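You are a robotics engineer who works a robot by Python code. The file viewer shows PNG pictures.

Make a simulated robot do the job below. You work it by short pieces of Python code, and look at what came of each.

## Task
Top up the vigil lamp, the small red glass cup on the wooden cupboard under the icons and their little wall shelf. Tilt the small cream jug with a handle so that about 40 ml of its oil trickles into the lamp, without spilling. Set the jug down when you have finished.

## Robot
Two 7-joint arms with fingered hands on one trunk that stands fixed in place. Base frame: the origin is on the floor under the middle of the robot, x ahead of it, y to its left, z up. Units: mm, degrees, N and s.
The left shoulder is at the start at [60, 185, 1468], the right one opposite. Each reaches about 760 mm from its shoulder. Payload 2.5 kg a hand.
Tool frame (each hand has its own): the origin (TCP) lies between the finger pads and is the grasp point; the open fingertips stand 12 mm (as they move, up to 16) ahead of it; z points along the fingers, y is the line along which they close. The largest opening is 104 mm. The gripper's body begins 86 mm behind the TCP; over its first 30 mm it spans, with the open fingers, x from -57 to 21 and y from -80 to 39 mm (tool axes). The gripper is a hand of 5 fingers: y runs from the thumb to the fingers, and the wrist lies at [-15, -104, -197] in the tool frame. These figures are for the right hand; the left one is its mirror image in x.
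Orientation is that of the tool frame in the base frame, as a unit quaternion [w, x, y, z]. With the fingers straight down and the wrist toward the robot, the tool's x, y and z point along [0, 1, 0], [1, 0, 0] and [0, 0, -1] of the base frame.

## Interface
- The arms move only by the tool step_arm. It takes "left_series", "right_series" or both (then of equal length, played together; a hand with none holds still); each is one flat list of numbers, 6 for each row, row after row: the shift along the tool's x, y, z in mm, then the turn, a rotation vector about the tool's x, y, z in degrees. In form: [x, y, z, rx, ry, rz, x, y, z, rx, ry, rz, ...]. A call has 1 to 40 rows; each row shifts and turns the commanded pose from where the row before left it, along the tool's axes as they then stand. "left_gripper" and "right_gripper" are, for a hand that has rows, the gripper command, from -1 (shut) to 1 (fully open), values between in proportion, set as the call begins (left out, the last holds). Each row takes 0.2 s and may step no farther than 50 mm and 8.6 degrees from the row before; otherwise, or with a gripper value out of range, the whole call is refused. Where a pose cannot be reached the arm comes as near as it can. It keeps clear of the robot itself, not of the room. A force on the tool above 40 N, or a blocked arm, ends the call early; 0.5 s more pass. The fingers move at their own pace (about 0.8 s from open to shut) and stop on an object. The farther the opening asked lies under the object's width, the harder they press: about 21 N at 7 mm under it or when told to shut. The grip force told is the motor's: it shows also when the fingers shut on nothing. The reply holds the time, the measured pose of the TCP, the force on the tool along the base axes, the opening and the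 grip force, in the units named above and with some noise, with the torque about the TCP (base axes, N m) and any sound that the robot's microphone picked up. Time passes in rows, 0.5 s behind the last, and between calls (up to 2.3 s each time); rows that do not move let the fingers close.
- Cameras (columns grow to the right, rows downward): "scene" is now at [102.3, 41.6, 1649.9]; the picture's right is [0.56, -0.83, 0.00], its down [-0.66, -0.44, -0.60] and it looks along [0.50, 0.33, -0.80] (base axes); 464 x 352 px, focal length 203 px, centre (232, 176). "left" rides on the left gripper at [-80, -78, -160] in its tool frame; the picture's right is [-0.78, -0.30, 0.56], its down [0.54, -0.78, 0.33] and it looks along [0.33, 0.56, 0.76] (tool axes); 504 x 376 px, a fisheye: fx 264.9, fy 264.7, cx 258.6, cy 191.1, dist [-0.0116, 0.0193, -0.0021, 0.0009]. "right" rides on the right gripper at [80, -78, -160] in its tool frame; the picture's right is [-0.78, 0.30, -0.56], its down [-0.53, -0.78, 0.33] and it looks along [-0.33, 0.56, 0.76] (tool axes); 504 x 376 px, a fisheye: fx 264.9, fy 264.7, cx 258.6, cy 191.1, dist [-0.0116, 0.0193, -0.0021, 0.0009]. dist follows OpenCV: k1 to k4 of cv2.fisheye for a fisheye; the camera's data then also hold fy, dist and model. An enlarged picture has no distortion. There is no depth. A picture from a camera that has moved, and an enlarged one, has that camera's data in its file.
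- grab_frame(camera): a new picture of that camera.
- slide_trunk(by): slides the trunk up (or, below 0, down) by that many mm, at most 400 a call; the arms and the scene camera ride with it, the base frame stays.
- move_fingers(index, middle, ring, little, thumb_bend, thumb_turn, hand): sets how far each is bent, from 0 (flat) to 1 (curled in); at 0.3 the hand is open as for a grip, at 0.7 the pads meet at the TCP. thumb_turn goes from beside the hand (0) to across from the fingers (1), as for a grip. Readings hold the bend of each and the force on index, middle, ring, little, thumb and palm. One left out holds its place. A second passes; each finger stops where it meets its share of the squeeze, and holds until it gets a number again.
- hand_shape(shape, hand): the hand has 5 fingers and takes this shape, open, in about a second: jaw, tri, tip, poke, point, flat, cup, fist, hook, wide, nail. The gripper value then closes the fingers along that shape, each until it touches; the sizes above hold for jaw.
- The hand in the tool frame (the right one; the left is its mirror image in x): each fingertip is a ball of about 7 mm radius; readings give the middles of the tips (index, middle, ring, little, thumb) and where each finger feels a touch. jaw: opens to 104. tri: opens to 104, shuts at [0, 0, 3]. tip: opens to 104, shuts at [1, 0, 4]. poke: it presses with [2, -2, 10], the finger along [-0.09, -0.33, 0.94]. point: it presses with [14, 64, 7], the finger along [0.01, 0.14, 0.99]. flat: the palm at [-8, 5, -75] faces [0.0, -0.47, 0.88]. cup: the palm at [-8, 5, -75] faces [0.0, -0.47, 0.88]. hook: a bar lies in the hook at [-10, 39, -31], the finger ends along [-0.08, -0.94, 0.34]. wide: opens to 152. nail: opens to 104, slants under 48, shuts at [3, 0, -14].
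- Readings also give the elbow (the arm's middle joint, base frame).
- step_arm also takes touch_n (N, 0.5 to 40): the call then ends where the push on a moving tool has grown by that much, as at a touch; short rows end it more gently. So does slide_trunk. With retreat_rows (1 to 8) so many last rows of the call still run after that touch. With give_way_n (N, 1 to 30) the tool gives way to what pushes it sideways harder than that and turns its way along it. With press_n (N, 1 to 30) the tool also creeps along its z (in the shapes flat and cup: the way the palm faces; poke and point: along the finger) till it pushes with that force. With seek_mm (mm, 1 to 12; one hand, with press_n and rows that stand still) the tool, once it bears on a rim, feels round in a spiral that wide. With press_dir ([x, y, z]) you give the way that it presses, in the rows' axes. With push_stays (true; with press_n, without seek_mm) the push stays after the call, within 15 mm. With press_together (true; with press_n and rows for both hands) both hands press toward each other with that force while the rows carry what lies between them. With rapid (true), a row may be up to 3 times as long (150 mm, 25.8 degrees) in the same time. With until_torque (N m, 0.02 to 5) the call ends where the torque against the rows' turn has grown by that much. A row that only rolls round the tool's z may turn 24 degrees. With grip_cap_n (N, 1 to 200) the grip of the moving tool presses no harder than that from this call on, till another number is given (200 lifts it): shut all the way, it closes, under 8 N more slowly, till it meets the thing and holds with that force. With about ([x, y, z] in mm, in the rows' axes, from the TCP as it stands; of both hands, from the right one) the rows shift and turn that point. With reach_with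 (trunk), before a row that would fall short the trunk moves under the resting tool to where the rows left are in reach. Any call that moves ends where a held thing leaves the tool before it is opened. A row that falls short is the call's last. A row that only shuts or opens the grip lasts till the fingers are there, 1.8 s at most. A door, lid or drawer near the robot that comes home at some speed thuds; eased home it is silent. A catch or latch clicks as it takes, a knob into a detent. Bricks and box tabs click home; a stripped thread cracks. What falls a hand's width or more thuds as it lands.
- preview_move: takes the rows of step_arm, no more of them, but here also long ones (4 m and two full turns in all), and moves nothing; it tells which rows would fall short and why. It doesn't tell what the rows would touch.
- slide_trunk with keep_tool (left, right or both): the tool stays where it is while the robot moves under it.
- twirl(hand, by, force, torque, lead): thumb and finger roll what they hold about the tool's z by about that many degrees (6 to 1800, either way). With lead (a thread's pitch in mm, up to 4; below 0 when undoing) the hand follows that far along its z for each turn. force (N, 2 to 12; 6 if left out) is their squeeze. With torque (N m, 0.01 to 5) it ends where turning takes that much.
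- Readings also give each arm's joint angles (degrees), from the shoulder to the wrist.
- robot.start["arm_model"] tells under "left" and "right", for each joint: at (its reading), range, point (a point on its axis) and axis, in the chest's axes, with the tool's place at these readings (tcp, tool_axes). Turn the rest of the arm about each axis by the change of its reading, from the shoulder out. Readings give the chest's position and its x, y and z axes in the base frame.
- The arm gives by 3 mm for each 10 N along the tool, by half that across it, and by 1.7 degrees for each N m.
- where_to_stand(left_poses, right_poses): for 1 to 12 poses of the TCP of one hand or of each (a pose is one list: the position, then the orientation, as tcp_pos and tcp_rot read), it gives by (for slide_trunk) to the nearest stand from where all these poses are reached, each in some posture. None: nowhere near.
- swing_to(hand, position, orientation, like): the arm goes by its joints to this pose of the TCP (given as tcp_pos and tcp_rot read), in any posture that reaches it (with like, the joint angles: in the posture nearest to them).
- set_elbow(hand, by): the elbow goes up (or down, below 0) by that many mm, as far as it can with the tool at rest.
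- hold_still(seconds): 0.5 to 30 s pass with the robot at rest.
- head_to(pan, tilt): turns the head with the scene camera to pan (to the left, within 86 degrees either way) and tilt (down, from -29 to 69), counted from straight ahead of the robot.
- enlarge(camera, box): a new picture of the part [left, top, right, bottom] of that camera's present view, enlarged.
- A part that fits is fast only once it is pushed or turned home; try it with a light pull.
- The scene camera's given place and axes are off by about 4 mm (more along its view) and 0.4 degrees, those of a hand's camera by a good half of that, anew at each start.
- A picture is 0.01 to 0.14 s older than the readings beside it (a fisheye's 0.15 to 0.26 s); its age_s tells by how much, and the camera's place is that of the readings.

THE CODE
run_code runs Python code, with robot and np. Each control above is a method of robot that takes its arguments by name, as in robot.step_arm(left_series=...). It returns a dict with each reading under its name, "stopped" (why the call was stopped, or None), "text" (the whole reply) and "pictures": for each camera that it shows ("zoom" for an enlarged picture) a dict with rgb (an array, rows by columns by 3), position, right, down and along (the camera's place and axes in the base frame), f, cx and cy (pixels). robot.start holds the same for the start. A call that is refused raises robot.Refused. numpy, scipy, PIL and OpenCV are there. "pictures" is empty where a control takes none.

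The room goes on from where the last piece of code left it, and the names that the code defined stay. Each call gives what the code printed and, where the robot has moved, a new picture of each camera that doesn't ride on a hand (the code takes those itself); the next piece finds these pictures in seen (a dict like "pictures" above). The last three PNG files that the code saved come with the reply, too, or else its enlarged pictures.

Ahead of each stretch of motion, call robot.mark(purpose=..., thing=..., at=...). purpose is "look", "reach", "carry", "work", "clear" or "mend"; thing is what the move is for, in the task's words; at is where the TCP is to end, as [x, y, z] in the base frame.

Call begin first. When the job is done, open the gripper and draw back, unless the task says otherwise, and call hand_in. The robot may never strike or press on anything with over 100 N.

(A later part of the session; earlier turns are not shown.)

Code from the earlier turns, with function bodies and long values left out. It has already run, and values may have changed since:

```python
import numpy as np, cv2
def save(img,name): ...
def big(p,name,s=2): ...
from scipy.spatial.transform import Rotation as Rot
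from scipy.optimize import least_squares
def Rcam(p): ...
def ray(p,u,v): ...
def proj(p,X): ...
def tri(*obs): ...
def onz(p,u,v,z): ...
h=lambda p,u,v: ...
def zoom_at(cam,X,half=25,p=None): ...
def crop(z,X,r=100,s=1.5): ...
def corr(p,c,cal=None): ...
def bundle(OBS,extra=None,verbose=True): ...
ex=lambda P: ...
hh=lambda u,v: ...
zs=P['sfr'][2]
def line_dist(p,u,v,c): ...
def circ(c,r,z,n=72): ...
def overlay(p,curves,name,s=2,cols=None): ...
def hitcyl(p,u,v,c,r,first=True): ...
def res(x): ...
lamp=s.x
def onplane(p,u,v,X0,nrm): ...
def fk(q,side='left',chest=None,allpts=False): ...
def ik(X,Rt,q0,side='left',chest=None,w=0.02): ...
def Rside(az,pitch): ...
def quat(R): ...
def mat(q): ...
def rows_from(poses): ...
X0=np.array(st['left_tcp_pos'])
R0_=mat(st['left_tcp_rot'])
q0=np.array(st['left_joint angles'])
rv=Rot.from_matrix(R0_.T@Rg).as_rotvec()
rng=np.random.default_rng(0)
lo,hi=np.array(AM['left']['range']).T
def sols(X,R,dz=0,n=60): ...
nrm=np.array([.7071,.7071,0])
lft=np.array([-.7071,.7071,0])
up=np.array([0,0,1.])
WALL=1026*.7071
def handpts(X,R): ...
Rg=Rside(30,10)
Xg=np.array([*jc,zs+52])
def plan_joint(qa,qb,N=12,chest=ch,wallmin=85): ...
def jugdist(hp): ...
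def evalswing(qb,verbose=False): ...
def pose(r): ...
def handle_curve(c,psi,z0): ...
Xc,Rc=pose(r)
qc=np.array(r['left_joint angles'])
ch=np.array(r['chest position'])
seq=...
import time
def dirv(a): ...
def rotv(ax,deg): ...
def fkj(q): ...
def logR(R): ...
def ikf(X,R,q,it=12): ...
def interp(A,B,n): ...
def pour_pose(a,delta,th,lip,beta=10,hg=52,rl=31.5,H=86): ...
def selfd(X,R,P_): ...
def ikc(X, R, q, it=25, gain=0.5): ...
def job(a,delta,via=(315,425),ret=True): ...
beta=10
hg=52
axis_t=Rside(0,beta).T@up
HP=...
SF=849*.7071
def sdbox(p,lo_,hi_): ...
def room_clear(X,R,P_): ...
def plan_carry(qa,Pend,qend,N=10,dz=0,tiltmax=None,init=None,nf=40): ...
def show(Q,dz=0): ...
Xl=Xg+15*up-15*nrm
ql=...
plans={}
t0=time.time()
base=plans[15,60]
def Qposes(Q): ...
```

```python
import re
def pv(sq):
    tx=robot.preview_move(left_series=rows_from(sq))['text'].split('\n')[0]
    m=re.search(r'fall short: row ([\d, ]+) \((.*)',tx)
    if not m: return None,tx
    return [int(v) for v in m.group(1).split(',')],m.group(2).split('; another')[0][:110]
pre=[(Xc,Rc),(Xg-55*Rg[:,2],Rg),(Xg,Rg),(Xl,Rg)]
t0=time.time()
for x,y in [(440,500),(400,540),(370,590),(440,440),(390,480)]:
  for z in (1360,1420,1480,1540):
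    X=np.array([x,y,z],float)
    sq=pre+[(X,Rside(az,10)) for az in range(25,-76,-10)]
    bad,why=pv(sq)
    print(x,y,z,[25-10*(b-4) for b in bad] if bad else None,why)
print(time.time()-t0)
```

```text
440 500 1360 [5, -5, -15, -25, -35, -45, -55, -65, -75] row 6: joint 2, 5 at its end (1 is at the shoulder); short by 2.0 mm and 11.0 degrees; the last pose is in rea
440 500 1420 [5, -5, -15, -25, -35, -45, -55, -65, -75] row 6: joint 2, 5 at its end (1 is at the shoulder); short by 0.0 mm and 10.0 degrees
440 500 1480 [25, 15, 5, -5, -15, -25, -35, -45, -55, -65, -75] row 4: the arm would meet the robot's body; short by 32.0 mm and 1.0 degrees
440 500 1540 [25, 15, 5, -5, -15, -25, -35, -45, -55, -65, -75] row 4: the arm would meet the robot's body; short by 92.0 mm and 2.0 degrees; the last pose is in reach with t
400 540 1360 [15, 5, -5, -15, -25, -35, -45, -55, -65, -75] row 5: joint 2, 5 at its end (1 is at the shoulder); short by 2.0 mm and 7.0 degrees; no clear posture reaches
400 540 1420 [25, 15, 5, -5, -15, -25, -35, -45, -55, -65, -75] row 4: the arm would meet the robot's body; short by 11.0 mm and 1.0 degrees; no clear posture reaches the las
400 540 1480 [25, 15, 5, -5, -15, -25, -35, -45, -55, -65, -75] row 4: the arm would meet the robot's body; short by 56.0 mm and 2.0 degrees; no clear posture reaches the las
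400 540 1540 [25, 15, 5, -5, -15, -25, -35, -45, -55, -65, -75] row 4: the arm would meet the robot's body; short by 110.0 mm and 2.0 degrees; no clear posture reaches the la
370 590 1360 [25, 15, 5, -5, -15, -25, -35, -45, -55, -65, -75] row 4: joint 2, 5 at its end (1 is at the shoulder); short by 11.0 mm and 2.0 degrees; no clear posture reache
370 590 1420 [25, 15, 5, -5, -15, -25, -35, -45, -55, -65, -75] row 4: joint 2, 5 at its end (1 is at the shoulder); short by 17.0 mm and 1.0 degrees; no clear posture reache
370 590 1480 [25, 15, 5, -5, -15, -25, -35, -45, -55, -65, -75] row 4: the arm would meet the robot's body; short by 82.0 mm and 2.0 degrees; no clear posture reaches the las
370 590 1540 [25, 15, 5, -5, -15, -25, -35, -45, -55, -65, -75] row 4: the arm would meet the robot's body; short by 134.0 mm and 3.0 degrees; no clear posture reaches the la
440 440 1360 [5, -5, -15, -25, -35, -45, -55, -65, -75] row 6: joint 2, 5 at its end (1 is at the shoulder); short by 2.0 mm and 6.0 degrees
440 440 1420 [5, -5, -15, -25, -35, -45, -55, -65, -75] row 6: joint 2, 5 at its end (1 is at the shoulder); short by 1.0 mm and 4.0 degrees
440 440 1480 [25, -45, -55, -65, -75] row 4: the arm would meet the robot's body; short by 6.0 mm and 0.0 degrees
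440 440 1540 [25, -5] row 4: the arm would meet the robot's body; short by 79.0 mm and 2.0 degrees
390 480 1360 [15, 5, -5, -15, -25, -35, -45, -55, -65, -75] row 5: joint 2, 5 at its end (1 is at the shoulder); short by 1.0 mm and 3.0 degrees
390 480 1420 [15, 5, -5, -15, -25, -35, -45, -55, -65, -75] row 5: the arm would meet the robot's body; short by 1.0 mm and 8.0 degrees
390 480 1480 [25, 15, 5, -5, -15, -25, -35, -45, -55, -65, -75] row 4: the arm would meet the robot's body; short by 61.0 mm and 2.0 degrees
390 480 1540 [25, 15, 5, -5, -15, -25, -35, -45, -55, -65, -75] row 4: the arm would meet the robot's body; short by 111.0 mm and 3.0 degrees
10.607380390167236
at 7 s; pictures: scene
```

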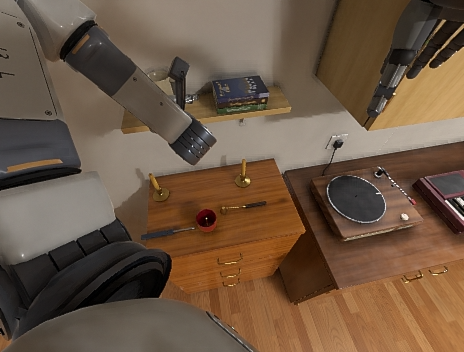

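```python
def plan_carry2(qa,Pend,init,j2max=120,tmax=22,nf=20,m5=10,dz=0,wt=.08):
    N=len(init); c=ch+[0,0,dz]
    tiltmax=np.minimum(np.arange(1,N+1)*7.,tmax); tiltmax[-2]=max(tmax,26)
    clr=np.minimum(np.linspace(12,90,N),30)
    def r(x):
        Q=np.vstack([qa,x.reshape(-1,7)]); out=[(np.diff(Q,axis=0)*0.15).ravel(),(np.diff(Q,2,axis=0)*0.3).ravel()]
        Xs=[];Rs=[]
        for i,q in enumerate(Q):
            X,R,P_,J=fkj(q); Xs.append(X);Rs.append(R)
            if i==0: continue
            t=np.degrees(np.arccos(np.clip((R@axis_t)[2],-1,1)))
            out.append([0 if i==N else 3*max(0,t-tiltmax[i-1]),0 if i==N else wt*t,max(0,20-selfd(X,R,P_)),3*max(0,q[1]-j2max-max(0,-q[0]-10)*.6)])
            out.append(np.maximum(0,clr[i-1]-room_clear(X+c,R,P_+c)))
            out.append(2*np.maximum(0,m5-np.minimum(q-lo,hi-q)))
        Xs=np.array(Xs); out+=[(np.diff(Xs,axis=0)*0.12).ravel(),(np.diff(Xs,2,axis=0)*0.25).ravel(),np.diff(np.array(Rs),axis=0).ravel()*15]
        out+=[(Xs[-1]+c-Pend[0])*3,logR(Rs[-1]@Pend[1].T)*600]
        return np.concatenate([np.ravel(o) for o in out])
    s=least_squares(r,init.ravel(),max_nfev=nf); return np.vstack([qa,s.x.reshape(-1,7)]),s.cost
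plans2={}
for (a,delta),j2m,tm,m5 in [((-15,30),115,22,10),((-15,30),105,25,12),((0,45),110,25,20),((15,60),110,25,20)]:
    lip=np.array([lamp[0],lamp[1],lamp[2]+25])-14*dirv(a)
    Pe=pour_pose(a,delta,32,lip+up*25)
    Q,cst=plan_carry2(ql,Pe,plans[a,delta][1:],j2m,tm,m5=m5); plans2[a,delta,j2m]=Q; print('=====',a,delta,j2m,round(cst)); show(Q)
    pp=[pour_pose(a,delta,th,lip) for th in (45,56,68)]
    go=[(Xc,Rc),(Xg-55*Rg[:,2],Rg),(Xg,Rg)]+Qposes(Q)+pp
    print(pv(go+go[-2:1:-1]+[(Xg-80*Rg[:,2],Rg)]))
```

```text
===== -15 30 115 600
[ -41.  131.   -5.  115. -153.   88.   52.] [ 442.  520. 1350.] az 30 tilt 0 @ -93 elb [ 192.  389. 1587.] clr 8
[ -22.  122.   -7.  124. -155.   82.   35.] [ 447.  485. 1371.] az 22 tilt 8 @ 58 elb [ 131.  415. 1591.] clr 30
[   2.  115.  -18.  130. -154.   71.   15.] [ 451.  448. 1384.] az 9 tilt 14 @ 39 elb [  76.  432. 1576.] clr 43
[  24.  114.  -34.  132. -150.   55.   -3.] [ 450.  411. 1386.] az -6 tilt 19 @ 19 elb [  35.  436. 1566.] clr 40
[  41.  115.  -50.  131. -142.   35.  -22.] [ 442.  376. 1376.] az -22 tilt 22 @ 5 elb [   4.  436. 1551.] clr 30
[  49.  116.  -65.  128. -133.   16.  -42.] [ 426.  348. 1349.] az -37 tilt 22 @ -2 elb [ -10.  436. 1539.] clr 29
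[  45.  114.  -77.  124. -121.   -4.  -62.] [ 399.  331. 1300.] az -47 tilt 22 @ 2 elb [  -3.  439. 1536.] clr 29
[  35.  109.  -84.  119. -110.  -20.  -81.] [ 369.  324. 1237.] az -52 tilt 22 @ 0 elb [  22.  446. 1526.] clr 31
[ 22. 101. -87. 113. -99. -33. -99.] [ 335.  321. 1165.] az -52 tilt 22 @ -6 elb [  49.  454. 1496.] clr 87
[  10.   90.  -87.  107.  -89.  -41. -114.] [ 298.  321. 1088.] az -48 tilt 26 @ -11 elb [  64.  455. 1449.] clr 135
[   1.   79.  -86.   99.  -77.  -46. -129.] [ 259.  321. 1009.] az -41 tilt 32 @ -15 elb [  63.  445. 1394.] clr 153
([5, 6, 7, 8, 9, 10, 11, 12, 13, 14, 15, 16, 17, 18, 19, 20, 21, 22, 23, 24, 25, 26, 27], "row 5: the arm would meet the robot's body; short by 13.0 mm and 5.0 degrees")
===== -15 30 105 752
[ -41.  131.   -5.  115. -153.   88.   52.] [ 442.  520. 1350.] az 30 tilt 0 @ -93 elb [ 192.  389. 1587.] clr 8
[ -26.  115.    4.  124. -154.   90.   27.] [ 448.  478. 1377.] az 25 tilt 8 @ 56 elb [ 129.  428. 1563.] clr 34
[  -1.  105.   -6.  131. -152.   82.    4.] [ 454.  433. 1395.] az 11 tilt 14 @ 36 elb [  81.  446. 1535.] clr 52
[  26.  105.  -26.  133. -142.   67.  -15.] [ 456.  384. 1397.] az -6 tilt 21 @ 15 elb [  50.  448. 1528.] clr 28
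[  47.  105.  -47.  133. -133.   49.  -33.] [ 451.  336. 1377.] az -24 tilt 25 @ 3 elb [  27.  449. 1517.] clr 27
[  55.  106.  -65.  129. -128.   28.  -50.] [ 442.  305. 1336.] az -40 tilt 26 @ -8 elb [  20.  450. 1506.] clr 29
[  52.  105.  -77.  124. -120.    9.  -66.] [ 421.  294. 1281.] az -50 tilt 25 @ -9 elb [  22.  451. 1502.] clr 31
[  41.  102.  -84.  118. -110.   -9.  -83.] [ 390.  295. 1218.] az -55 tilt 25 @ -8 elb [  37.  453. 1497.] clr 38
[  27.   97.  -87.  112. -100.  -25. -100.] [ 351.  302. 1151.] az -54 tilt 25 @ -9 elb [  56.  455. 1477.] clr 99
[  13.   88.  -88.  105.  -89.  -38. -115.] [ 307.  311. 1081.] az -49 tilt 26 @ -12 elb [  67.  454. 1439.] clr 141
[   1.   79.  -86.   99.  -77.  -46. -129.] [ 259.  322. 1009.] az -41 tilt 32 @ -15 elb [  63.  446. 1394.] clr 152
([5, 6, 7, 8, 9, 10, 11, 12, 13, 14, 15, 16, 17, 18, 19, 20, 21, 22, 23, 24, 25, 29, 30, 31], "row 5: the arm would meet the robot's body; short by 12.0 mm and 4.0 degrees")
===== 0 45 110 861
[ -41.  131.   -5.  115. -153.   88.   52.] [ 442.  520. 1350.] az 30 tilt 0 @ -93 elb [ 192.  389. 1587.] clr 8
[ -27.  121.    3.  118. -147.   88.   31.] [ 451.  501. 1386.] az 30 tilt 8 @ 71 elb [ 142.  416. 1582.] clr 16
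[  -1.  111.   -8.  123. -146.   77.    8.] [ 459.  475. 1405.] az 17 tilt 16 @ 54 elb [  81.  439. 1559.] clr 27
[  28.  109.  -32.  125. -140.   57.  -13.] [ 461.  439. 1397.] az -1 tilt 21 @ 30 elb [  37.  443. 1544.] clr 45
[  51.  111.  -58.  126. -130.   35.  -34.] [ 448.  391. 1367.] az -21 tilt 25 @ 20 elb [   3.  443. 1526.] clr 27
[  57.  111.  -78.  125. -121.    9.  -50.] [ 424.  334. 1322.] az -40 tilt 26 @ 24 elb [  -6.  443. 1514.] clr 26
[  49.  109.  -87.  122. -115.  -10.  -67.] [ 392.  304. 1267.] az -51 tilt 25 @ 21 elb [  10.  447. 1512.] clr 29
[  34.  103.  -89.  118. -108.  -25.  -82.] [ 360.  293. 1207.] az -55 tilt 25 @ 17 elb [  38.  453. 1500.] clr 69
[  19.   95.  -87.  111. -100.  -36.  -96.] [ 327.  293. 1142.] az -53 tilt 25 @ 11 elb [  60.  456. 1470.] clr 128
[   5.   86.  -83.  105.  -92.  -42. -108.] [ 293.  299. 1076.] az -49 tilt 26 @ 3 elb [  66.  453. 1429.] clr 163
[  -6.   77.  -78.   98.  -82.  -43. -119.] [ 257.  306. 1009.] az -40 tilt 32 @ 0 elb [  56.  444. 1387.] clr 163
([6, 16, 28, 29, 30, 31], "row 6: the arm would meet the robot's body; short by 30.0 mm and 17.0 degrees")
===== 15 60 110 855
[ -41.  131.   -5.  115. -153.   88.   52.] [ 442.  520. 1350.] az 30 tilt 0 @ -93 elb [ 192.  389. 1587.] clr 8
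[ -27.  121.    4.  118. -147.   87.   28.] [ 458.  498. 1390.] az 29 tilt 8 @ 63 elb [ 141.  416. 1583.] clr 13
[  -0.  111.   -7.  121. -146.   73.    4.] [ 472.  471. 1414.] az 13 tilt 15 @ 48 elb [  80.  438. 1559.] clr 21
[  28.  110.  -32.  122. -143.   49.  -14.] [ 479.  440. 1416.] az -7 tilt 17 @ 25 elb [  37.  443. 1546.] clr 31
[  49.  111.  -58.  119. -140.   21.  -31.] [ 470.  406. 1398.] az -28 tilt 15 @ 12 elb [   6.  443. 1527.] clr 30
[  56.  112.  -78.  116. -134.   -6.  -46.] [ 438.  374. 1363.] az -45 tilt 11 @ 14 elb [  -8.  442. 1517.] clr 26
[  50.  110.  -89.  115. -123.  -25.  -57.] [ 400.  346. 1302.] az -53 tilt 18 @ 42 elb [   4.  445. 1515.] clr 29
[  37.  104.  -94.  112. -114.  -36.  -72.] [ 364.  327. 1234.] az -55 tilt 20 @ 37 elb [  31.  451. 1503.] clr 36
[  24.   96.  -94.  108. -106.  -44.  -85.] [ 329.  314. 1161.] az -53 tilt 23 @ 28 elb [  56.  455. 1472.] clr 109
[ 11.  85. -91. 102. -97. -47. -98.] [ 294.  302. 1085.] az -49 tilt 26 @ 19 elb [  68.  452. 1426.] clr 160
[   1.   74.  -87.   95.  -86.  -47. -108.] [ 259.  291. 1009.] az -41 tilt 32 @ 15 elb [  63.  440. 1375.] clr 175
([5, 6, 7, 8, 9, 10, 11, 12, 13, 14, 15, 16, 17, 18, 19, 20, 21, 22, 23, 24, 25, 26, 27], "row 5: the arm would meet the robot's body; short by 13.0 mm and 6.0 degrees")
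at 7 s; pictures: scene
```

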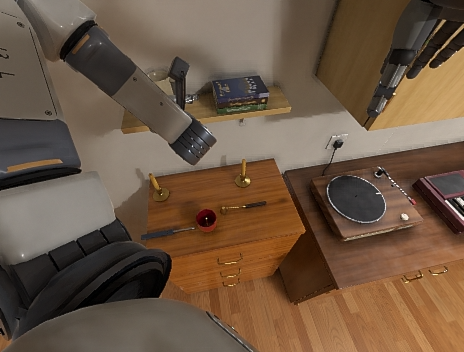

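```python
def segd(p,a,b):
    t=np.clip((p-a)@(b-a)/((b-a)@(b-a)),0,1); return np.linalg.norm(p-a-t*(b-a))
def camd(q):
    X,R,P_,J=fkj(q); cam=X+R@[-80,-78,-160]
    # forearm axis = joint 5 axis
    return segd(cam,P_[4],P_[5]),segd(cam,P_[3],P_[4]),segd(cam,P_[1],P_[3])
print('now',np.round(camd(qc)),'start',np.round(camd(q0)), np.round(fkj(qc)[2]+ch).tolist())
for q in plans2[0,45,110]: print(q.round(0),np.round(camd(q)))
for x,y,z in [(440,500,1480),(440,500,1420),(400,540,1420),(440,440,1480),(390,480,1420)]:
    q=ql
    for X,R in interp((Xl,Rg),(np.array([x,y,z],float),Rside(25,10)),8): q,e,P_=ikf(X-ch,R,q)
    print((x,y,z),q.round(0),np.round(camd(q)),(P_[3]+ch).round(0))
```

```text
now [ 68. 118. 187.] start [105. 228. 237.] [[60.0, 126.0, 1467.0], [60.0, 185.0, 1467.0], [91.0, 241.0, 1517.0], [180.0, 370.0, 1623.0], [221.0, 333.0, 1558.0], [268.0, 236.0, 1418.0], [290.0, 285.0, 1405.0]]
[ -41.  131.   -5.  115. -153.   88.   52.] [ 76. 129. 210.]
[ -27.  121.    3.  118. -147.   88.   31.] [ 95. 162. 242.]
[  -1.  111.   -8.  123. -146.   77.    8.] [105. 204. 285.]
[  28.  109.  -32.  125. -140.   57.  -13.] [105. 241. 316.]
[  51.  111.  -58.  126. -130.   35.  -34.] [105. 258. 322.]
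[  57.  111.  -78.  125. -121.    9.  -50.] [105. 250. 304.]
[  49.  109.  -87.  122. -115.  -10.  -67.] [105. 230. 281.]
[  34.  103.  -89.  118. -108.  -25.  -82.] [105. 207. 262.]
[  19.   95.  -87.  111. -100.  -36.  -96.] [104. 190. 249.]
[   5.   86.  -83.  105.  -92.  -42. -108.] [102. 181. 246.]
[  -6.   77.  -78.   98.  -82.  -43. -119.] [103. 185. 254.]
(440, 500, 1480) [  -8.  138.  -14.  124. -144.   77.   34.] [ 97. 167. 248.] [ 106.  368. 1661.]
(440, 500, 1420) [ -21.  135.  -13.  124. -151.   82.   45.] [ 87. 146. 227.] [ 144.  379. 1636.]
(400, 540, 1420) [ -11.  138.  -30.  127. -159.   74.   51.] [ 88. 148. 227.] [ 115.  374. 1652.]
(440, 440, 1480) [ -13.  139.   -0.  130. -137.   89.   35.] [ 91. 154. 232.] [ 127.  361. 1661.]
(390, 480, 1420) [ -13.  137.  -21.  137. -153.   88.   49.] [ 79. 133. 204.] [ 120.  375. 1650.]
at 7 s; pictures: none, as the robot has not moved
```

```python
def ikm(X,R,q,it=10):
    q=q.copy()
    for _ in range(it):
        x,Rr,P_,J=fkj(q); e=np.r_[X-x,logR(R@Rr.T)*230]
        if np.linalg.norm(e)<.3: break
        W=np.ones(7)
        for k in range(3):
            dq=(W[:,None]*J.T)@np.linalg.solve((J*W)@J.T+0.02*np.eye(6),e)
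            blk=((q>=hi-.6)&(dq>0))|((q<=lo+.6)&(dq<0))
            if not blk.any(): break
            W[blk]=0
        dq*=min(1,12/np.abs(dq).max()); q=np.clip(q+dq,lo+.5,hi-.5)
    return q,np.linalg.norm(e),P_
def track(sq,q,f=ikm,n=4):
    out=[]
    for A,B in zip(sq[:-1],sq[1:]):
        for X,R in interp(A,B,n): q,e,P_=f(X-ch,R,q)
        out.append((q,e))
    return out
for x,y,z,sh in [(440,500,1480,32),(440,500,1540,92),(400,540,1420,11),(400,540,1480,56),(440,440,1480,6),(440,440,1540,79),(390,480,1480,61),(370,590,1480,82)]:
    X=np.array([x,y,z],float); d=X-Xl; s=1-sh/np.linalg.norm(d)
    print((x,y,z),track(pre+[(Xl+s*d,Rside(30-5*s,10))],qc)[-1][0].round(0))
for key in plans2:
    print(key); 
    for i,(q,e) in enumerate(track([(Xc,Rc),(Xg-55*Rg[:,2],Rg),(Xg,Rg)]+Qposes(plans2[key]),qc)[2:9]): print(' ',i+3,q.round(0),round(e))
for q,e in track([(X0+(np.array([370.,474,1354])-X0)*s,R0_@Rot.from_rotvec(rv*s).as_matrix()) for s in np.linspace(0,1,16)][:6],q0): print(q.round(0))
```

```text
(440, 500, 1480) [ -15.  137.  -13.  123. -147.   80.   40.]
(440, 500, 1540) [ -16.  137.  -13.  122. -146.   80.   39.]
(400, 540, 1420) [ -13.  134.  -27.  126. -159.   78.   49.]
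(400, 540, 1480) [ -13.  135.  -22.  124. -153.   78.   45.]
(440, 440, 1480) [ -14.  141.   -2.  130. -137.   88.   37.]
(440, 440, 1540) [ -15.  139.   -6.  127. -140.   85.   38.]
(390, 480, 1480) [ -15.  136.  -17.  130. -150.   85.   46.]
(370, 590, 1480) [ -13.  134.  -28.  122. -158.   75.   48.]
(-15, 30, 115)
  3 [ -41.  131.   -5.  115. -153.   88.   52.] 0
  4 [ -24.  132.  -11.  124. -151.   77.   45.] 0
  5 [ -10.  135.  -19.  130. -154.   61.   37.] 0
  6 [   0.  138.  -28.  132. -161.   42.   31.] 0
  7 [  16.  129.  -38.  131. -163.   26.   11.] 0
  8 [  32.  120.  -55.  128. -163.   10.   -7.] 0
  9 [  51.  114.  -81.  124. -163.   -2.  -20.] 0
(-15, 30, 105)
  3 [ -41.  131.   -5.  115. -153.   88.   52.] 0
  4 [ -27.  134.   -6.  124. -146.   81.   43.] 0
  5 [ -11.  136.  -13.  131. -147.   66.   33.] 0
  6 [  -0.  139.  -20.  133. -148.   45.   21.] 0
  7 [   6.  135.  -27.  133. -158.   27.   15.] 0
  8 [  13.  120.  -36.  129. -164.   15.   -2.] 0
  9 [  30.  108.  -59.  124. -164.    4.  -19.] 0
(0, 45, 110)
  3 [ -41.  131.   -5.  115. -153.   88.   52.] 0
  4 [ -27.  133.   -4.  118. -140.   81.   41.] 0
  5 [  -9.  132.  -14.  123. -141.   63.   28.] 0
  6 [   4.  133.  -26.  125. -146.   40.   16.] 0
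  7 [  14.  128.  -39.  126. -158.   19.   11.] 0
  8 [  40.  114.  -66.  125. -163.    5.   -4.] 0
  9 [  71.  109. -104.  122. -163.   -5.  -21.] 0
(15, 60, 110)
  3 [ -41.  131.   -5.  115. -153.   88.   52.] 0
  4 [ -27.  134.   -4.  118. -140.   79.   39.] 0
  5 [  -8.  133.  -14.  121. -142.   59.   25.] 0
  6 [   5.  131.  -26.  122. -153.   36.   17.] 0
  7 [  28.  118.  -46.  119. -164.   16.    1.] 0
  8 [  64.  112.  -83.  116. -163.   -5.  -19.] 0
  9 [  84.  113. -113.  115. -159.  -16.  -28.] 0
[  85.  102.  -19.  121.  109. -107.   34.]
[ 91. 112. -31. 125. 108. -95.  36.]
[ 96. 119. -39. 130. 104. -86.  41.]
[ 99. 125. -47. 135.  99. -78.  47.]
[102. 130. -54. 140.  91. -71.  55.]
at 7 s; pictures: none, as the robot has not moved
```

```python
def plan3(qa,init,ad0,j2max=124,tmax=24,nf=25,m5=10,dz=0,wt=.08,dmax=45,kn=1.5,NP=3):
    N=len(init)-NP; c=ch+[0,0,dz]; ths=[32,45,56,68]
    tiltmax=np.minimum(np.arange(1,N+1)*8.,tmax); tiltmax[-2]=max(tmax,26)
    clr=np.minimum(np.linspace(12,90,N),30)
    def r(x):
        a,delta=x[-2:]; lip=np.array([lamp[0],lamp[1],lamp[2]+25])-14*dirv(a)
        Q=np.vstack([qa,x[:-2].reshape(-1,7)]); dQ=np.diff(Q,axis=0); out=[(dQ*0.15).ravel(),(np.diff(Q[:N+1],2,axis=0)*0.2).ravel(),[3*max(0,delta-dmax),3*max(0,-delta)]]
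        Xs=[];Rs=[];Js=[]
        for i,q in enumerate(Q):
            X,R,P_,J=fkj(q); Js.append(J)
            if i<=N: Xs.append(X);Rs.append(R)
            if i==0: continue
            Jm=(Js[-1]+Js[-2])/2; d=dQ[i-1]; out.append(kn*(d-Jm.T@np.linalg.solve(Jm@Jm.T+1e-4*np.eye(6),Jm@d)))
            out.append(2*np.maximum(0,m5-np.minimum(q-lo,hi-q)))
            if i<N:
                t=np.degrees(np.arccos(np.clip((R@axis_t)[2],-1,1)))
                out.append([3*max(0,t-tiltmax[i-1]),wt*t,max(0,20-selfd(X,R,P_)),3*max(0,q[1]-j2max-max(0,-q[0]-15)*.6)])
                out.append(np.maximum(0,clr[i-1]-room_clear(X+c,R,P_+c)))
            else:
                Pe=pour_pose(a,delta,ths[i-N],lip+up*(25 if i==N else 0))
                out+=[(X+c-Pe[0])*2,logR(R@Pe[1].T)*400]
        Xs=np.array(Xs); out+=[(np.diff(Xs,axis=0)*0.12).ravel(),(np.diff(Xs,2,axis=0)*0.25).ravel(),np.diff(np.array(Rs),axis=0).ravel()*15,np.diff(np.array(Rs),2,axis=0).ravel()*25]
        return np.concatenate([np.ravel(o) for o in out])
    s=least_squares(r,np.r_[init.ravel(),ad0],max_nfev=nf); return np.vstack([qa,s.x[:-2].reshape(-1,7)]),s.x[-2:],s.cost
def with_pour(Q,a,delta):
    lip=np.array([lamp[0],lamp[1],lamp[2]+25])-14*dirv(a); q=Q[-1]; qs=[]
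    for th in (45,56,68):
        X,R=pour_pose(a,delta,th,lip); q,e,_=ikm(X-ch,R,q,30); qs.append(q)
    return np.vstack([Q[1:],qs])
plans3={}
for dmax,tm in ((30,24),(50,24)):
    t0=time.time()
    Q,ad,cst=plan3(ql,with_pour(plans2[0,45,110],0,45),[0,45],dmax=dmax,tmax=tm,nf=30); plans3[dmax]=(Q,ad); print('=====',ad,round(cst),time.time()-t0); show(Q)
    go=[(Xc,Rc),(Xg-55*Rg[:,2],Rg),(Xg,Rg)]+Qposes(Q)
    print(pv(go+go[-2:1:-1]+[(Xg-80*Rg[:,2],Rg)]))
```

```text
===== [25.69156886 30.61508465] 1101 12.300333738327026
[ -41.  131.   -5.  115. -153.   88.   52.] [ 442.  520. 1350.] az 30 tilt 0 @ -93 elb [ 192.  389. 1587.] clr 8
[ -29.  131.    1.  117. -141.   82.   36.] [ 465.  490. 1391.] az 29 tilt 8 @ 63 elb [ 163.  389. 1612.] clr 13
[ -10.  125.   -3.  119. -135.   69.   16.] [ 478.  466. 1423.] az 18 tilt 17 @ 55 elb [ 106.  406. 1616.] clr 20
[  10.  123.  -16.  118. -124.   48.   -8.] [ 478.  445. 1435.] az 1 tilt 24 @ 41 elb [  54.  413. 1612.] clr 31
[  23.  125.  -37.  117. -117.   19.  -27.] [ 463.  424. 1420.] az -18 tilt 25 @ 34 elb [  17.  414. 1605.] clr 50
[  31.  124.  -58.  118. -121.   -7.  -34.] [ 427.  400. 1379.] az -35 tilt 24 @ 38 elb [-1.00e+00  4.18e+02  1.59e+03] clr 35
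[  48.  119.  -86.  120. -117.  -19.  -52.] [ 383.  374. 1321.] az -43 tilt 24 @ 47 elb [ -24.  430. 1544.] clr 29
[  58.  113. -112.  121. -100.  -30.  -81.] [ 347.  353. 1248.] az -42 tilt 24 @ 52 elb [ -19.  440. 1508.] clr 38
[  57.  100. -130.  121.  -77.  -50. -108.] [ 317.  332. 1169.] az -33 tilt 24 @ 49 elb [  28.  454. 1472.] clr 115
[  48.   77. -136.  120.  -52.  -76. -123.] [ 290.  308. 1089.] az -18 tilt 26 @ 37 elb [ 105.  445. 1407.] clr 172
[  37.   54. -128.  113.  -23.  -94. -129.] [ 262.  281. 1009.] az -1 tilt 32 @ 26 elb [ 153.  394. 1323.] clr 157
[  44.   59. -128.  117.  -12.  -80. -135.] [261. 280. 994.] az 3 tilt 45 @ 26 elb [ 156.  409. 1350.] clr 151
[  53.   66. -129.  122.    1.  -68. -147.] [ 261.  280. 1003.] az 7 tilt 56 @ 26 elb [ 151.  426. 1384.] clr 158
[  64.   72. -129.  123.   22.  -59. -163.] [ 263.  281. 1012.] az 13 tilt 68 @ 26 elb [ 144.  436. 1412.] clr 157
([6, 11, 12, 13, 14, 15, 16, 17, 18, 19, 20, 21, 24, 25, 26, 27, 29, 30, 31], "row 6: the arm would meet the robot's body; short by 8.0 mm and 6.0 degrees")
===== [24.06258661 50.62984335] 978 10.586686134338379
[ -41.  131.   -5.  115. -153.   88.   52.] [ 442.  520. 1350.] az 30 tilt 0 @ -93 elb [ 192.  389. 1587.] clr 8
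[ -30.  131.    1.  118. -143.   82.   38.] [ 466.  486. 1382.] az 27 tilt 8 @ 63 elb [ 166.  389. 1609.] clr 16
[ -13.  125.   -3.  121. -139.   69.   20.] [ 479.  458. 1407.] az 16 tilt 17 @ 55 elb [ 113.  406. 1614.] clr 25
[   6.  124.  -16.  121. -131.   47.   -0.] [ 481.  431. 1415.] az 0 tilt 24 @ 41 elb [  64.  411. 1615.] clr 39
[  19.  125.  -35.  120. -131.   20.  -13.] [ 467.  405. 1402.] az -20 tilt 25 @ 30 elb [  29.  414. 1608.] clr 33
[  27.  122.  -54.  118. -138.   -5.  -20.] [ 433.  379. 1367.] az -38 tilt 24 @ 25 elb [  11.  422. 1588.] clr 29
[  42.  115.  -79.  116. -139.  -19.  -35.] [ 393.  354. 1308.] az -50 tilt 24 @ 30 elb [-1.00e+00  4.38e+02  1.54e+03] clr 29
[  52.  108. -103.  113. -126.  -29.  -59.] [ 358.  336. 1237.] az -54 tilt 24 @ 34 elb [   7.  448. 1502.] clr 34
[  53.   98. -122.  110. -103.  -41.  -87.] [ 326.  319. 1163.] az -49 tilt 24 @ 34 elb [  38.  455. 1470.] clr 111
[  44.   83. -130.  109.  -77.  -57. -109.] [ 294.  302. 1086.] az -38 tilt 26 @ 29 elb [  85.  451. 1423.] clr 165
[  34.   66. -129.  106.  -52.  -72. -121.] [ 262.  282. 1009.] az -22 tilt 32 @ 24 elb [ 119.  425. 1357.] clr 170
[  41.   71. -129.  109.  -43.  -54. -124.] [260. 282. 994.] az -17 tilt 45 @ 24 elb [ 118.  435. 1380.] clr 175
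[  51.   78. -130.  114.  -29.  -38. -135.] [ 261.  282. 1003.] az -10 tilt 56 @ 24 elb [ 107.  446. 1411.] clr 174
[  67.   82. -137.  115.    4.  -24. -162.] [ 263.  283. 1012.] az -1 tilt 68 @ 24 elb [ 102.  450. 1434.] clr 138
([7, 11, 12, 13, 14, 15, 16, 17, 18, 19, 20, 21, 29, 30, 31], "row 7: the arm would meet the robot's body; short by 32.0 mm and 20.0 degrees")
at 7 s; pictures: scene
```

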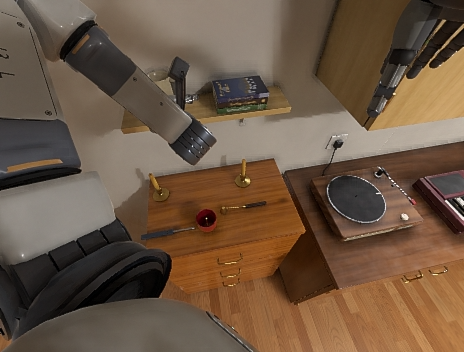

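```python
def jpath(qs,n=3):
    out=[(Xc,Rc)]
    for a,b in zip(qs[:-1],qs[1:]):
        for s in np.linspace(0,1,n+1)[1:]:
            X,R,_,_=fkj(a+(b-a)*s); out.append((X+ch,R))
    return out
for name,dq in [('none',[0]*7),('j7-40',[0,0,0,0,0,0,-40]),('j7-80',[0,0,0,0,0,0,-80]),('j6-40',[0,0,0,0,0,-40,0]),('j5+40',[0,0,0,0,40,0,0]),('j4-30',[0,0,0,-30,0,0,0]),('j4-60',[0,0,0,-60,0,0,0])]:
    qa=qc+[0,0,0,-15,0,-10,0]+np.array(dq)
    sq=jpath([qc,qa],6); X,R=sq[-1]
    sq2=sq+[(X+up*20*k,R) for k in range(1,16)]
    bad,why=pv(sq2); tr=track(sq2,qc,n=2)
    print(name,[b-6 for b in bad] if bad else None,why[:70],tr[bad[0]-1][0].round(0) if bad else tr[-1][0].round(0))
```

```text
none None every row is in reach [   1.  146.   14.   96. -109.   85.   -7.]
j7-40 None every row is in reach [   2.  146.   14.   96. -108.   84.  -46.]
j7-80 [5] row 11: the arm would meet the robot's body; short by 18.0 mm and 0.0  [ -11.  146.   -2.  124. -124.   81.  -43.]
j6-40 None every row is in reach [ -2. 138.  25.  96. -80.  74. -14.]
j5+40 [6, 7, 8, 9, 10, 11, 12, 13, 14, 15] row 12: the arm would meet the robot's body; short by 9.0 mm and 0.0 d [-10. 129.  10. 122. -94. 113.  30.]
j4-30 None every row is in reach [ -27.  146.   33.   44. -134.   80.   -9.]
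j4-60 [8, 9, 10, 11, 12, 13, 14, 15] row 14: joint 2 at its end (1 is at the shoulder); short by 5.0 mm and [ -48.  146.   40.   11. -152.   72.   12.]
at 7 s; pictures: scene
```

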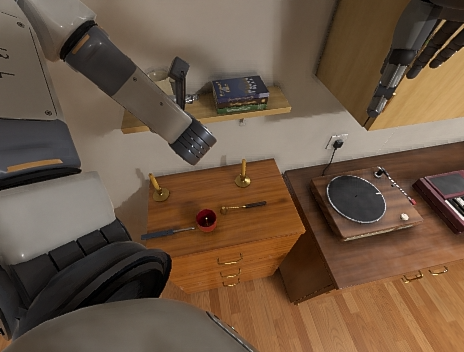

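```python
from scipy.interpolate import BSpline, make_lsq_spline
def to6(X,R):
    ax=R@axis_t; t=np.arccos(min(1,ax[2])); h=np.array([ax[0],ax[1]]); h=h/np.linalg.norm(h) if t>1e-4 else h*0
    Rt=Rot.from_rotvec(np.array([-h[1],h[0],0])*t).as_matrix(); R0=Rt.T@R
    return np.r_[X,np.degrees(np.arctan2(-R0[0,1],R0[1,1])),h*np.degrees(t)]
def from6(v):
    return np.array(v[:3]),Rot.from_rotvec(np.radians([-v[5],v[4],0])).as_matrix()@Rside(v[3],beta)
KN=np.r_[[0]*4,1/3,2/3,[1]*4]
def carry_spline(x):
    a,delta=x[-2:]; lip=np.array([lamp[0],lamp[1],lamp[2]+25])-14*dirv(a)
    cp=np.vstack([to6(Xl,Rg),x[:-2].reshape(4,6),to6(*pour_pose(a,delta,32,lip+up*25))])
    return BSpline(KN,cp,3),[pour_pose(a,delta,th,lip) for th in (44,52,60,68)]
def hand_clear(X,R):
    P_=np.zeros((7,3)); P_[5]=X+R@[15,-104,-197]; P_[3]=P_[5]; return room_clear(X,R,P_).min()
def geom_ok(x):
    sp,pp=carry_spline(x); s=np.linspace(0,1,25); V=sp(s)
    if np.hypot(V[:-3,4],V[:-3,5]).max()>28: return False
    if not(-5<x[-1]<62): return False
    return all(hand_clear(*from6(v))>min(7+si*120,22) for v,si in zip(V,s))
def evalx(x,n=14):
    sp,pp=carry_spline(x)
    sq=pre+[from6(v) for v in sp(np.linspace(0,1,n+1))[1:]]+pp
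    bad,why=pv(sq); return (bad or []),why
def fitx(Q,ad):
    V=np.array([to6(*p) for p in Qposes(Q[:11])]); s=np.linspace(0,1,len(V))
    B=BSpline(KN,np.eye(6),3)(s); cp=np.linalg.lstsq(B[:,1:5],V-np.outer(B[:,0],V[0])-np.outer(B[:,5],V[-1]),rcond=None)[0]
    return np.r_[cp.ravel(),ad]
starts=[fitx(plans2[0,45,110],[0,45]),fitx(plans2[15,60,110],[15,60]),fitx(*plans3[30]),fitx(*plans3[50])]
for x in starts: print(geom_ok(x),evalx(x))
sd=np.r_[np.tile([20,25,25,8,6,6],4),15,15]
log=[]; t0=time.time()
while time.time()-t0<100:
    k=rng.integers(len(starts)); x=starts[k]+sd*rng.normal(size=26)
    if not geom_ok(x): continue
    bad,why=evalx(x); log.append((len(bad),k,x,bad,why))
print(len(log))
for l in sorted(log,key=lambda l:l[0])[:25]: print(l[0],l[1],l[2][-2:].round(0),l[3],l[4][:80])
```

```text
False ([7, 21], "row 7: the arm would meet the robot's body; short by 29.0 mm and 16.0 degrees")
False ([7], "row 7: the arm would meet the robot's body; short by 23.0 mm and 16.0 degrees")
False ([14, 15, 16, 17, 18, 19, 20, 21], 'row 14: joint 2, 3 at its end (1 is at the shoulder); short by 11.0 mm and 1.0 degrees')
False ([8, 15, 16, 17, 18, 19, 20, 21], "row 8: the arm would meet the robot's body; short by 18.0 mm and 12.0 degrees")
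169
0 2 [28. 36.] [] every row is in reach
1 2 [42. 37.] [5] row 5: the arm would meet the robot's body; short by 8.0 mm and 2.0 degrees
1 0 [15. 23.] [7] row 7: the arm would meet the robot's body; short by 16.0 mm and 9.0 degrees
1 2 [31. 16.] [7] row 7: the arm would meet the robot's body; short by 10.0 mm and 7.0 degrees
1 2 [35. 27.] [9] row 9: the arm would meet the robot's body; short by 23.0 mm and 10.0 degrees
1 2 [33. 21.] [9] row 9: the arm would meet the robot's body; short by 32.0 mm and 10.0 degrees
1 2 [38. 29.] [7] row 7: the arm would meet the robot's body; short by 13.0 mm and 6.0 degrees
1 2 [49.  4.] [9] row 9: the arm would meet the robot's body; short by 27.0 mm and 11.0 degrees
1 3 [23. 43.] [7] row 7: the arm would meet the robot's body; short by 13.0 mm and 6.0 degrees
1 0 [ 8. 36.] [6] row 6: the arm would meet the robot's body; short by 12.0 mm and 5.0 degrees
1 2 [19. 18.] [8] row 8: the arm would meet the robot's body; short by 8.0 mm and 6.0 degrees
1 2 [27. 18.] [9] row 9: the arm would meet the robot's body; short by 34.0 mm and 12.0 degrees
1 2 [13. 29.] [9] row 9: the arm would meet the robot's body; short by 24.0 mm and 9.0 degrees
1 3 [23. 54.] [6] row 6: the arm would meet the robot's body; short by 25.0 mm and 7.0 degrees
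1 2 [33. 61.] [9] row 9: the arm would meet the robot's body; short by 34.0 mm and 12.0 degrees
1 2 [16. 26.] [8] row 8: the arm would meet the robot's body; short by 6.0 mm and 3.0 degrees
1 3 [46. 51.] [8] row 8: the arm would meet the robot's body; short by 18.0 mm and 10.0 degrees
1 2 [33. 35.] [8] row 8: the arm would meet the robot's body; short by 19.0 mm and 12.0 degrees
1 0 [15. 47.] [6] row 6: the arm would meet the robot's body; short by 24.0 mm and 12.0 degrees
1 2 [34. 29.] [7] row 7: the arm would meet the robot's body; short by 9.0 mm and 7.0 degrees
1 0 [14. 39.] [6] row 6: the arm would meet the robot's body; short by 5.0 mm and 3.0 degrees
1 2 [35.  1.] [9] row 9: the arm would meet the robot's body; short by 27.0 mm and 11.0 degrees
1 2 [32. 52.] [7] row 7: the arm would meet the robot's body; short by 7.0 mm and 6.0 degrees
1 3 [35. 38.] [8] row 8: the arm would meet the robot's body; short by 17.0 mm and 8.0 degrees
1 2 [24. 11.] [9] row 9: the arm would meet the robot's body; short by 27.0 mm and 12.0 degrees
at 7 s; pictures: scene
```

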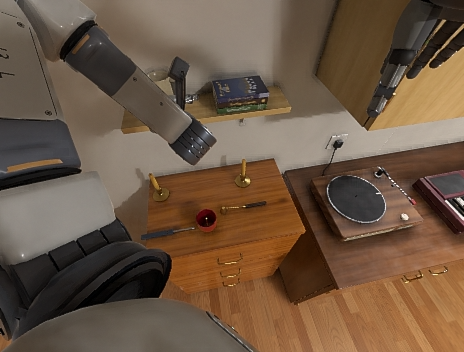

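```python
rowsq=[]
for nb,k,x,bad,why in log:
    if bad and 'body' in why and bad[0]<14:
        sp,pp=carry_spline(x); sq=pre+[from6(v) for v in sp(np.linspace(0,1,15))[1:]]
        b=bad[0]; m=re.search(r'short by ([\d.]+) mm and ([\d.]+)',why); A,B=sq[b-1],sq[b]
        ang=np.degrees(np.linalg.norm(logR(A[1].T@B[1]))); s=np.clip(1-float(m.group(2))/ang,0.01,1)
        S=(A[0]+(B[0]-A[0])*s,A[1]@Rot.from_rotvec(logR(A[1].T@B[1])*s).as_matrix())
        q=track(sq[:b]+[S],qc,n=2)[-1][0]; v=to6(*S); rowsq.append(np.r_[q,S[0]+S[1]@[15,-104,-197],v[3],nb,b,s])
rowsq=np.array(rowsq); np.set_printoptions(suppress=True,linewidth=200)
print(len(rowsq)); print(rowsq.mean(0).round(1)); print(rowsq.std(0).round(1)); print(rowsq[np.argsort(rowsq[:,0])][::4].round(0))
```

```text
164
[  -0.2  130.1  -15.5  126.  -136.9   58.7   16.2  291.   327.8 1500.5    6.6    6.2    7.1    0.4]
[12.2  4.3  4.8  3.7 10.5 13.2 18.7 13.5 20.8 33.1 12.2  5.1  1.3  0.3]
[[ -16.  134.   -9.  123. -138.   72.   29.  318.  317. 1472.   22.    7.    6.    0.]
 [ -15.  135.  -12.  124. -148.   65.   31.  308.  320. 1463.   12.    1.    6.    1.]
 [ -15.  135.   -6.  125. -138.   75.   32.  316.  302. 1480.   22.    1.    5.    1.]
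 [ -15.  134.  -10.  123. -143.   67.   28.  315.  321. 1473.   16.    1.    6.    1.]
 [ -15.  135.  -10.  126. -146.   66.   32.  307.  309. 1469.   12.    6.    7.    0.]
 [ -14.  133.  -14.  122. -140.   72.   32.  309.  334. 1462.   25.   10.    5.    1.]
 [ -14.  134.  -10.  124. -140.   65.   28.  314.  316. 1475.   15.    7.    6.    0.]
 [ -14.  132.  -11.  125. -147.   71.   40.  306.  316. 1465.   18.    1.    5.    1.]
 [ -14.  135.  -21.  127. -154.   70.   40.  285.  337. 1444.   18.   16.    6.    0.]
 [ -14.  133.  -14.  126. -147.   67.   32.  300.  321. 1459.   15.   15.    6.    0.]
 [ -14.  134.  -13.  129. -150.   74.   40.  293.  309. 1458.   17.    2.    6.    0.]
 [ -13.  133.  -18.  125. -150.   72.   39.  296.  338. 1452.   22.   17.    5.    0.]
 [ -10.  135.  -11.  123. -139.   69.   27.  313.  319. 1491.   19.    1.    6.    0.]
 [ -10.  133.  -12.  128. -146.   71.   35.  298.  313. 1476.   18.    3.    6.    0.]
 [  -9.  130.  -17.  127. -144.   71.   37.  290.  329. 1461.   22.    2.    6.    1.]
 [  -8.  130.  -13.  131. -149.   73.   34.  286.  305. 1471.   15.    8.    7.    0.]
 [  -7.  132.   -9.  125. -139.   64.   23.  307.  311. 1500.   11.    7.    7.    0.]
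 [  -5.  131.  -14.  127. -136.   70.   27.  296.  323. 1489.   21.    2.    6.    1.]
 [  -3.  129.  -18.  133. -155.   67.   32.  274.  311. 1470.    7.    1.    7.    1.]
 [  -2.  132.  -14.  132. -145.   64.   31.  281.  304. 1493.    8.    2.    7.    0.]
 [   1.  134.  -16.  130. -138.   49.   14.  283.  315. 1509.   -3.    1.    8.    0.]
 [   2.  129.  -17.  130. -147.   47.   23.  283.  320. 1499.   -6.    1.    8.    0.]
 [   2.  131.  -18.  123. -139.   49.   20.  295.  345. 1514.    5.    1.    7.    1.]
 [   3.  129.  -17.  129. -138.   55.   10.  284.  325. 1502.    2.   10.    7.    1.]
 [   3.  129.  -14.  122. -129.   54.   11.  300.  337. 1526.    8.    1.    7.    1.]
 [   3.  127.  -18.  135. -147.   57.   25.  266.  305. 1484.   -0.    1.    8.    0.]
 [   4.  131.  -13.  121. -125.   55.    6.  302.  339. 1542.    9.    2.    7.    1.]
 [   4.  126.  -14.  130. -136.   60.   15.  283.  313. 1510.    5.    3.    8.    0.]
 [   5.  130.  -13.  123. -131.   54.   11.  297.  332. 1538.    5.    9.    7.    0.]
 [   5.  129.  -15.  124. -136.   53.   12.  294.  336. 1526.    4.    9.    7.    1.]
 [   6.  124.  -16.  127. -144.   48.   12.  287.  329. 1511.   -8.    1.    9.    0.]
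 [  10.  133.  -21.  122. -126.   36.   -5.  286.  356. 1540.   -9.    9.    9.    0.]
 [  10.  126.  -16.  125. -130.   54.   12.  287.  337. 1538.    6.    8.    7.    1.]
 [  12.  125.  -15.  127. -130.   58.    1.  282.  328. 1536.    4.    1.    8.    0.]
 [  13.  123.  -17.  121. -125.   48.   -7.  291.  354. 1540.   -4.    1.    8.    1.]
 [  15.  126.  -20.  123. -130.   45.    2.  281.  352. 1542.   -4.    9.    8.    1.]
 [  17.  129.  -21.  125. -123.   43.  -11.  273.  348. 1552.   -7.    8.    8.    1.]
 [  18.  130.  -23.  125. -117.   36.  -20.  270.  352. 1552.  -15.    9.    9.    0.]
 [  20.  128.  -28.  122. -123.   27.  -15.  270.  376. 1544.  -18.    1.    9.    0.]
 [  23.  121.  -23.  120. -114.   41.  -24.  279.  373. 1553.  -12.    9.    9.    0.]
 [  24.  119.  -23.  125. -115.   41.  -25.  273.  352. 1544.  -19.    1.    9.    1.]]
at 7 s; pictures: none, as the robot has not moved
```

```python
def score(bad,why):
    if not bad: return 0.
    m=re.search(r'short by ([\d.]+) mm and ([\d.]+)',why); return 0.6+0.3*(len(bad)-1)+(float(m.group(1))/50+float(m.group(2))/25 if m else 1)
def pathcost(x):
    sp,pp=carry_spline(x); V=sp(np.linspace(0,1,25)); Ps=[from6(v) for v in V]
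    L=np.linalg.norm(np.diff(V[:,:3],axis=0),axis=1).sum(); A=sum(np.degrees(np.linalg.norm(logR(a[1].T@b[1]))) for a,b in zip(Ps[:-1],Ps[1:]))
    return L,A
pool=[(score(b,w),x) for nb,k,x,b,w in log]
def cem_round(pool,T,scale=0.6,ne=14):
    el=sorted(pool,key=lambda p:p[0]+pathcost(p[1])[0]/3000+pathcost(p[1])[1]/600 if p[0]<1.2 else 9+p[0])[:ne]; E=np.array([p[1] for p in el]); mu=E.mean(0)
    new=[]; t0=time.time()
    while time.time()-t0<T:
        x=mu+0.8*(E-mu).T@rng.normal(size=ne)/np.sqrt(ne)+scale*0.5*sd*rng.normal(size=26)
        if not geom_ok(x): continue
        b,w=evalx(x,n=int(rng.integers(16,24))); new.append((score(b,w),x))
    print('n',len(new),'pass',np.mean([p[0]==0 for p in new]).round(2),'mean',np.mean([p[0] for p in new]).round(2),mu[-2:].round(0),np.round(pathcost(mu)))
    return new,mu
for it in range(3):
    new,mu=cem_round(pool,50); pool=new+[p for p in pool if p[0]==0]
```

```text
n 112 pass 0.09 mean 2.06 [21. 41.] [629. 127.]
n 115 pass 0.23 mean 1.11 [23. 44.] [621. 123.]
n 122 pass 0.22 mean 0.97 [23. 50.] [623. 116.]
at 7 s; pictures: scene
```

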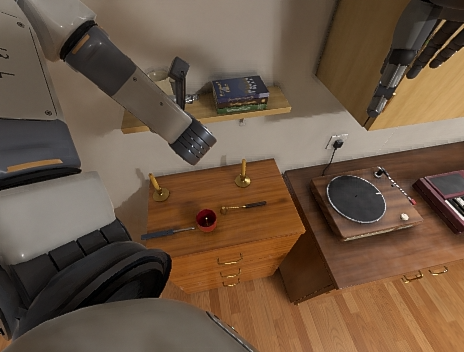

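```python
sp,pp=carry_spline(mu); print(sp(np.linspace(0,1,11)).round(0))
for n in (12,14,16,18,20,22,24,26,28,30,33): print(n,evalx(mu,n))
sq=pre+[from6(v) for v in sp(np.linspace(0,1,21))[1:]]+pp
for i,(q,e) in enumerate(track(sq,qc,n=2)): print(i+1,q.round(0))
print(robot.preview_move(left_series=rows_from(sq)))
```

```text
[[ 442.  520. 1350.   30.    0.    0.]
 [ 455.  472. 1385.   29.    6.    9.]
 [ 465.  444. 1413.   16.   13.   11.]
 [ 465.  425. 1424.   -2.   18.   10.]
 [ 448.  403. 1410.  -19.   18.   10.]
 [ 416.  376. 1372.  -33.   16.   12.]
 [ 378.  350. 1316.  -42.   12.   13.]
 [ 343.  328. 1249.  -44.   11.   14.]
 [ 313.  312. 1175.  -40.   14.   14.]
 [ 287.  298. 1095.  -33.   20.   13.]
 [ 261.  283. 1009.  -27.   29.   13.]]
12 ([7], "row 7: the arm would meet the robot's body; short by 12.0 mm and 11.0 degrees")
14 ([], 'every row is in reach')
16 ([8], "row 8: the arm would meet the robot's body; short by 6.0 mm and 6.0 degrees")
18 ([9], "row 9: the arm would meet the robot's body; short by 12.0 mm and 10.0 degrees")
20 ([9], "row 9: the arm would meet the robot's body; short by 4.0 mm and 4.0 degrees")
22 ([10], "row 10: the arm would meet the robot's body; short by 8.0 mm and 7.0 degrees")
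24 ([], 'every row is in reach')
26 ([11], "row 11: the arm would meet the robot's body; short by 6.0 mm and 5.0 degrees")
28 ([], 'every row is in reach')
30 ([12], "row 12: the arm would meet the robot's body; short by 4.0 mm and 4.0 degrees")
33 ([13], "row 13: the arm would meet the robot's body; short by 4.0 mm and 5.0 degrees")
1 [ -38.  130.   -9.  125. -155.   94.   56.]
2 [ -46.  131.   -2.  110. -154.   86.   53.]
3 [ -41.  131.   -4.  115. -153.   88.   52.]
4 [ -35.  133.   -0.  119. -142.   86.   45.]
5 [ -28.  135.    1.  121. -136.   83.   37.]
6 [ -21.  135.   -0.  123. -134.   77.   30.]
7 [ -12.  133.   -4.  124. -134.   70.   22.]
8 [  -3.  131.  -11.  126. -135.   60.   13.]
9 [   7.  130.  -19.  126. -137.   48.    6.]
10 [  16.  129.  -29.  127. -139.   36.    2.]
11 [  24.  127.  -39.  127. -146.   25.    1.]
12 [  36.  124.  -53.  128. -155.   17.    1.]
13 [  53.  121.  -72.  128. -164.   10.   -1.]
14 [  74.  120.  -95.  128. -163.    4.  -13.]
15 [  89.  123. -114.  127. -163.   -2.  -23.]
16 [  98.  127. -128.  126. -163.   -6.  -32.]
17 [ 105.  131. -139.  124. -163.   -9.  -40.]
18 [ 108.  135. -146.  123. -163.   -9.  -47.]
19 [ 105.  136. -146.  124. -163.   -6.  -48.]
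20 [ 101.  135. -146.  125. -163.   -2.  -48.]
21 [  98.  132. -146.  125. -163.    4.  -46.]
22 [  95.  126. -146.  124. -163.    9.  -42.]
23 [  90.  114. -146.  122. -163.   15.  -31.]
24 [  84.   92. -146.  117. -163.   22.   -8.]
25 [ -23.   83.  -38.  114. -163.   27.   -9.]
26 [ -49.   56.   -2.  115. -157.   33.  -41.]
27 [ -46.   66.   -6.  115. -142.   36.  -41.]
{'stopped': None, 'text': "left hand would fall short: row 9 (row 9: the arm would meet the robot's body; short by 4.0 mm and 4.0 degrees; another posture of the arm reaches the last pose; with reach_with the robot looks for a place from which the rows are in reach)\nleft fingertips at the last pose, as now bent (base frame): [[271.0, 322.0, 970.0], [256.0, 318.0, 964.0], [239.0, 317.0, 962.0], [218.0, 324.0, 972.0], [264.0, 240.0, 1053.0]]", 'left hand would fall short': "row 9 (row 9: the arm would meet the robot's body; short by 4.0 mm and 4.0 degrees; another posture of the arm reaches the last pose; with reach_with the robot looks for a place from which the rows are in reach)", 'left fingertips at the last pose, as now bent (base frame)': [[271.0, 322.0, 970.0], [256.0, 318.0, 964.0], [239.0, 317.0, 962.0], [218.0, 324.0, 972.0], [264.0, 240.0, 1053.0]], 'pictures': {}}
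at 7 s; pictures: scene
```

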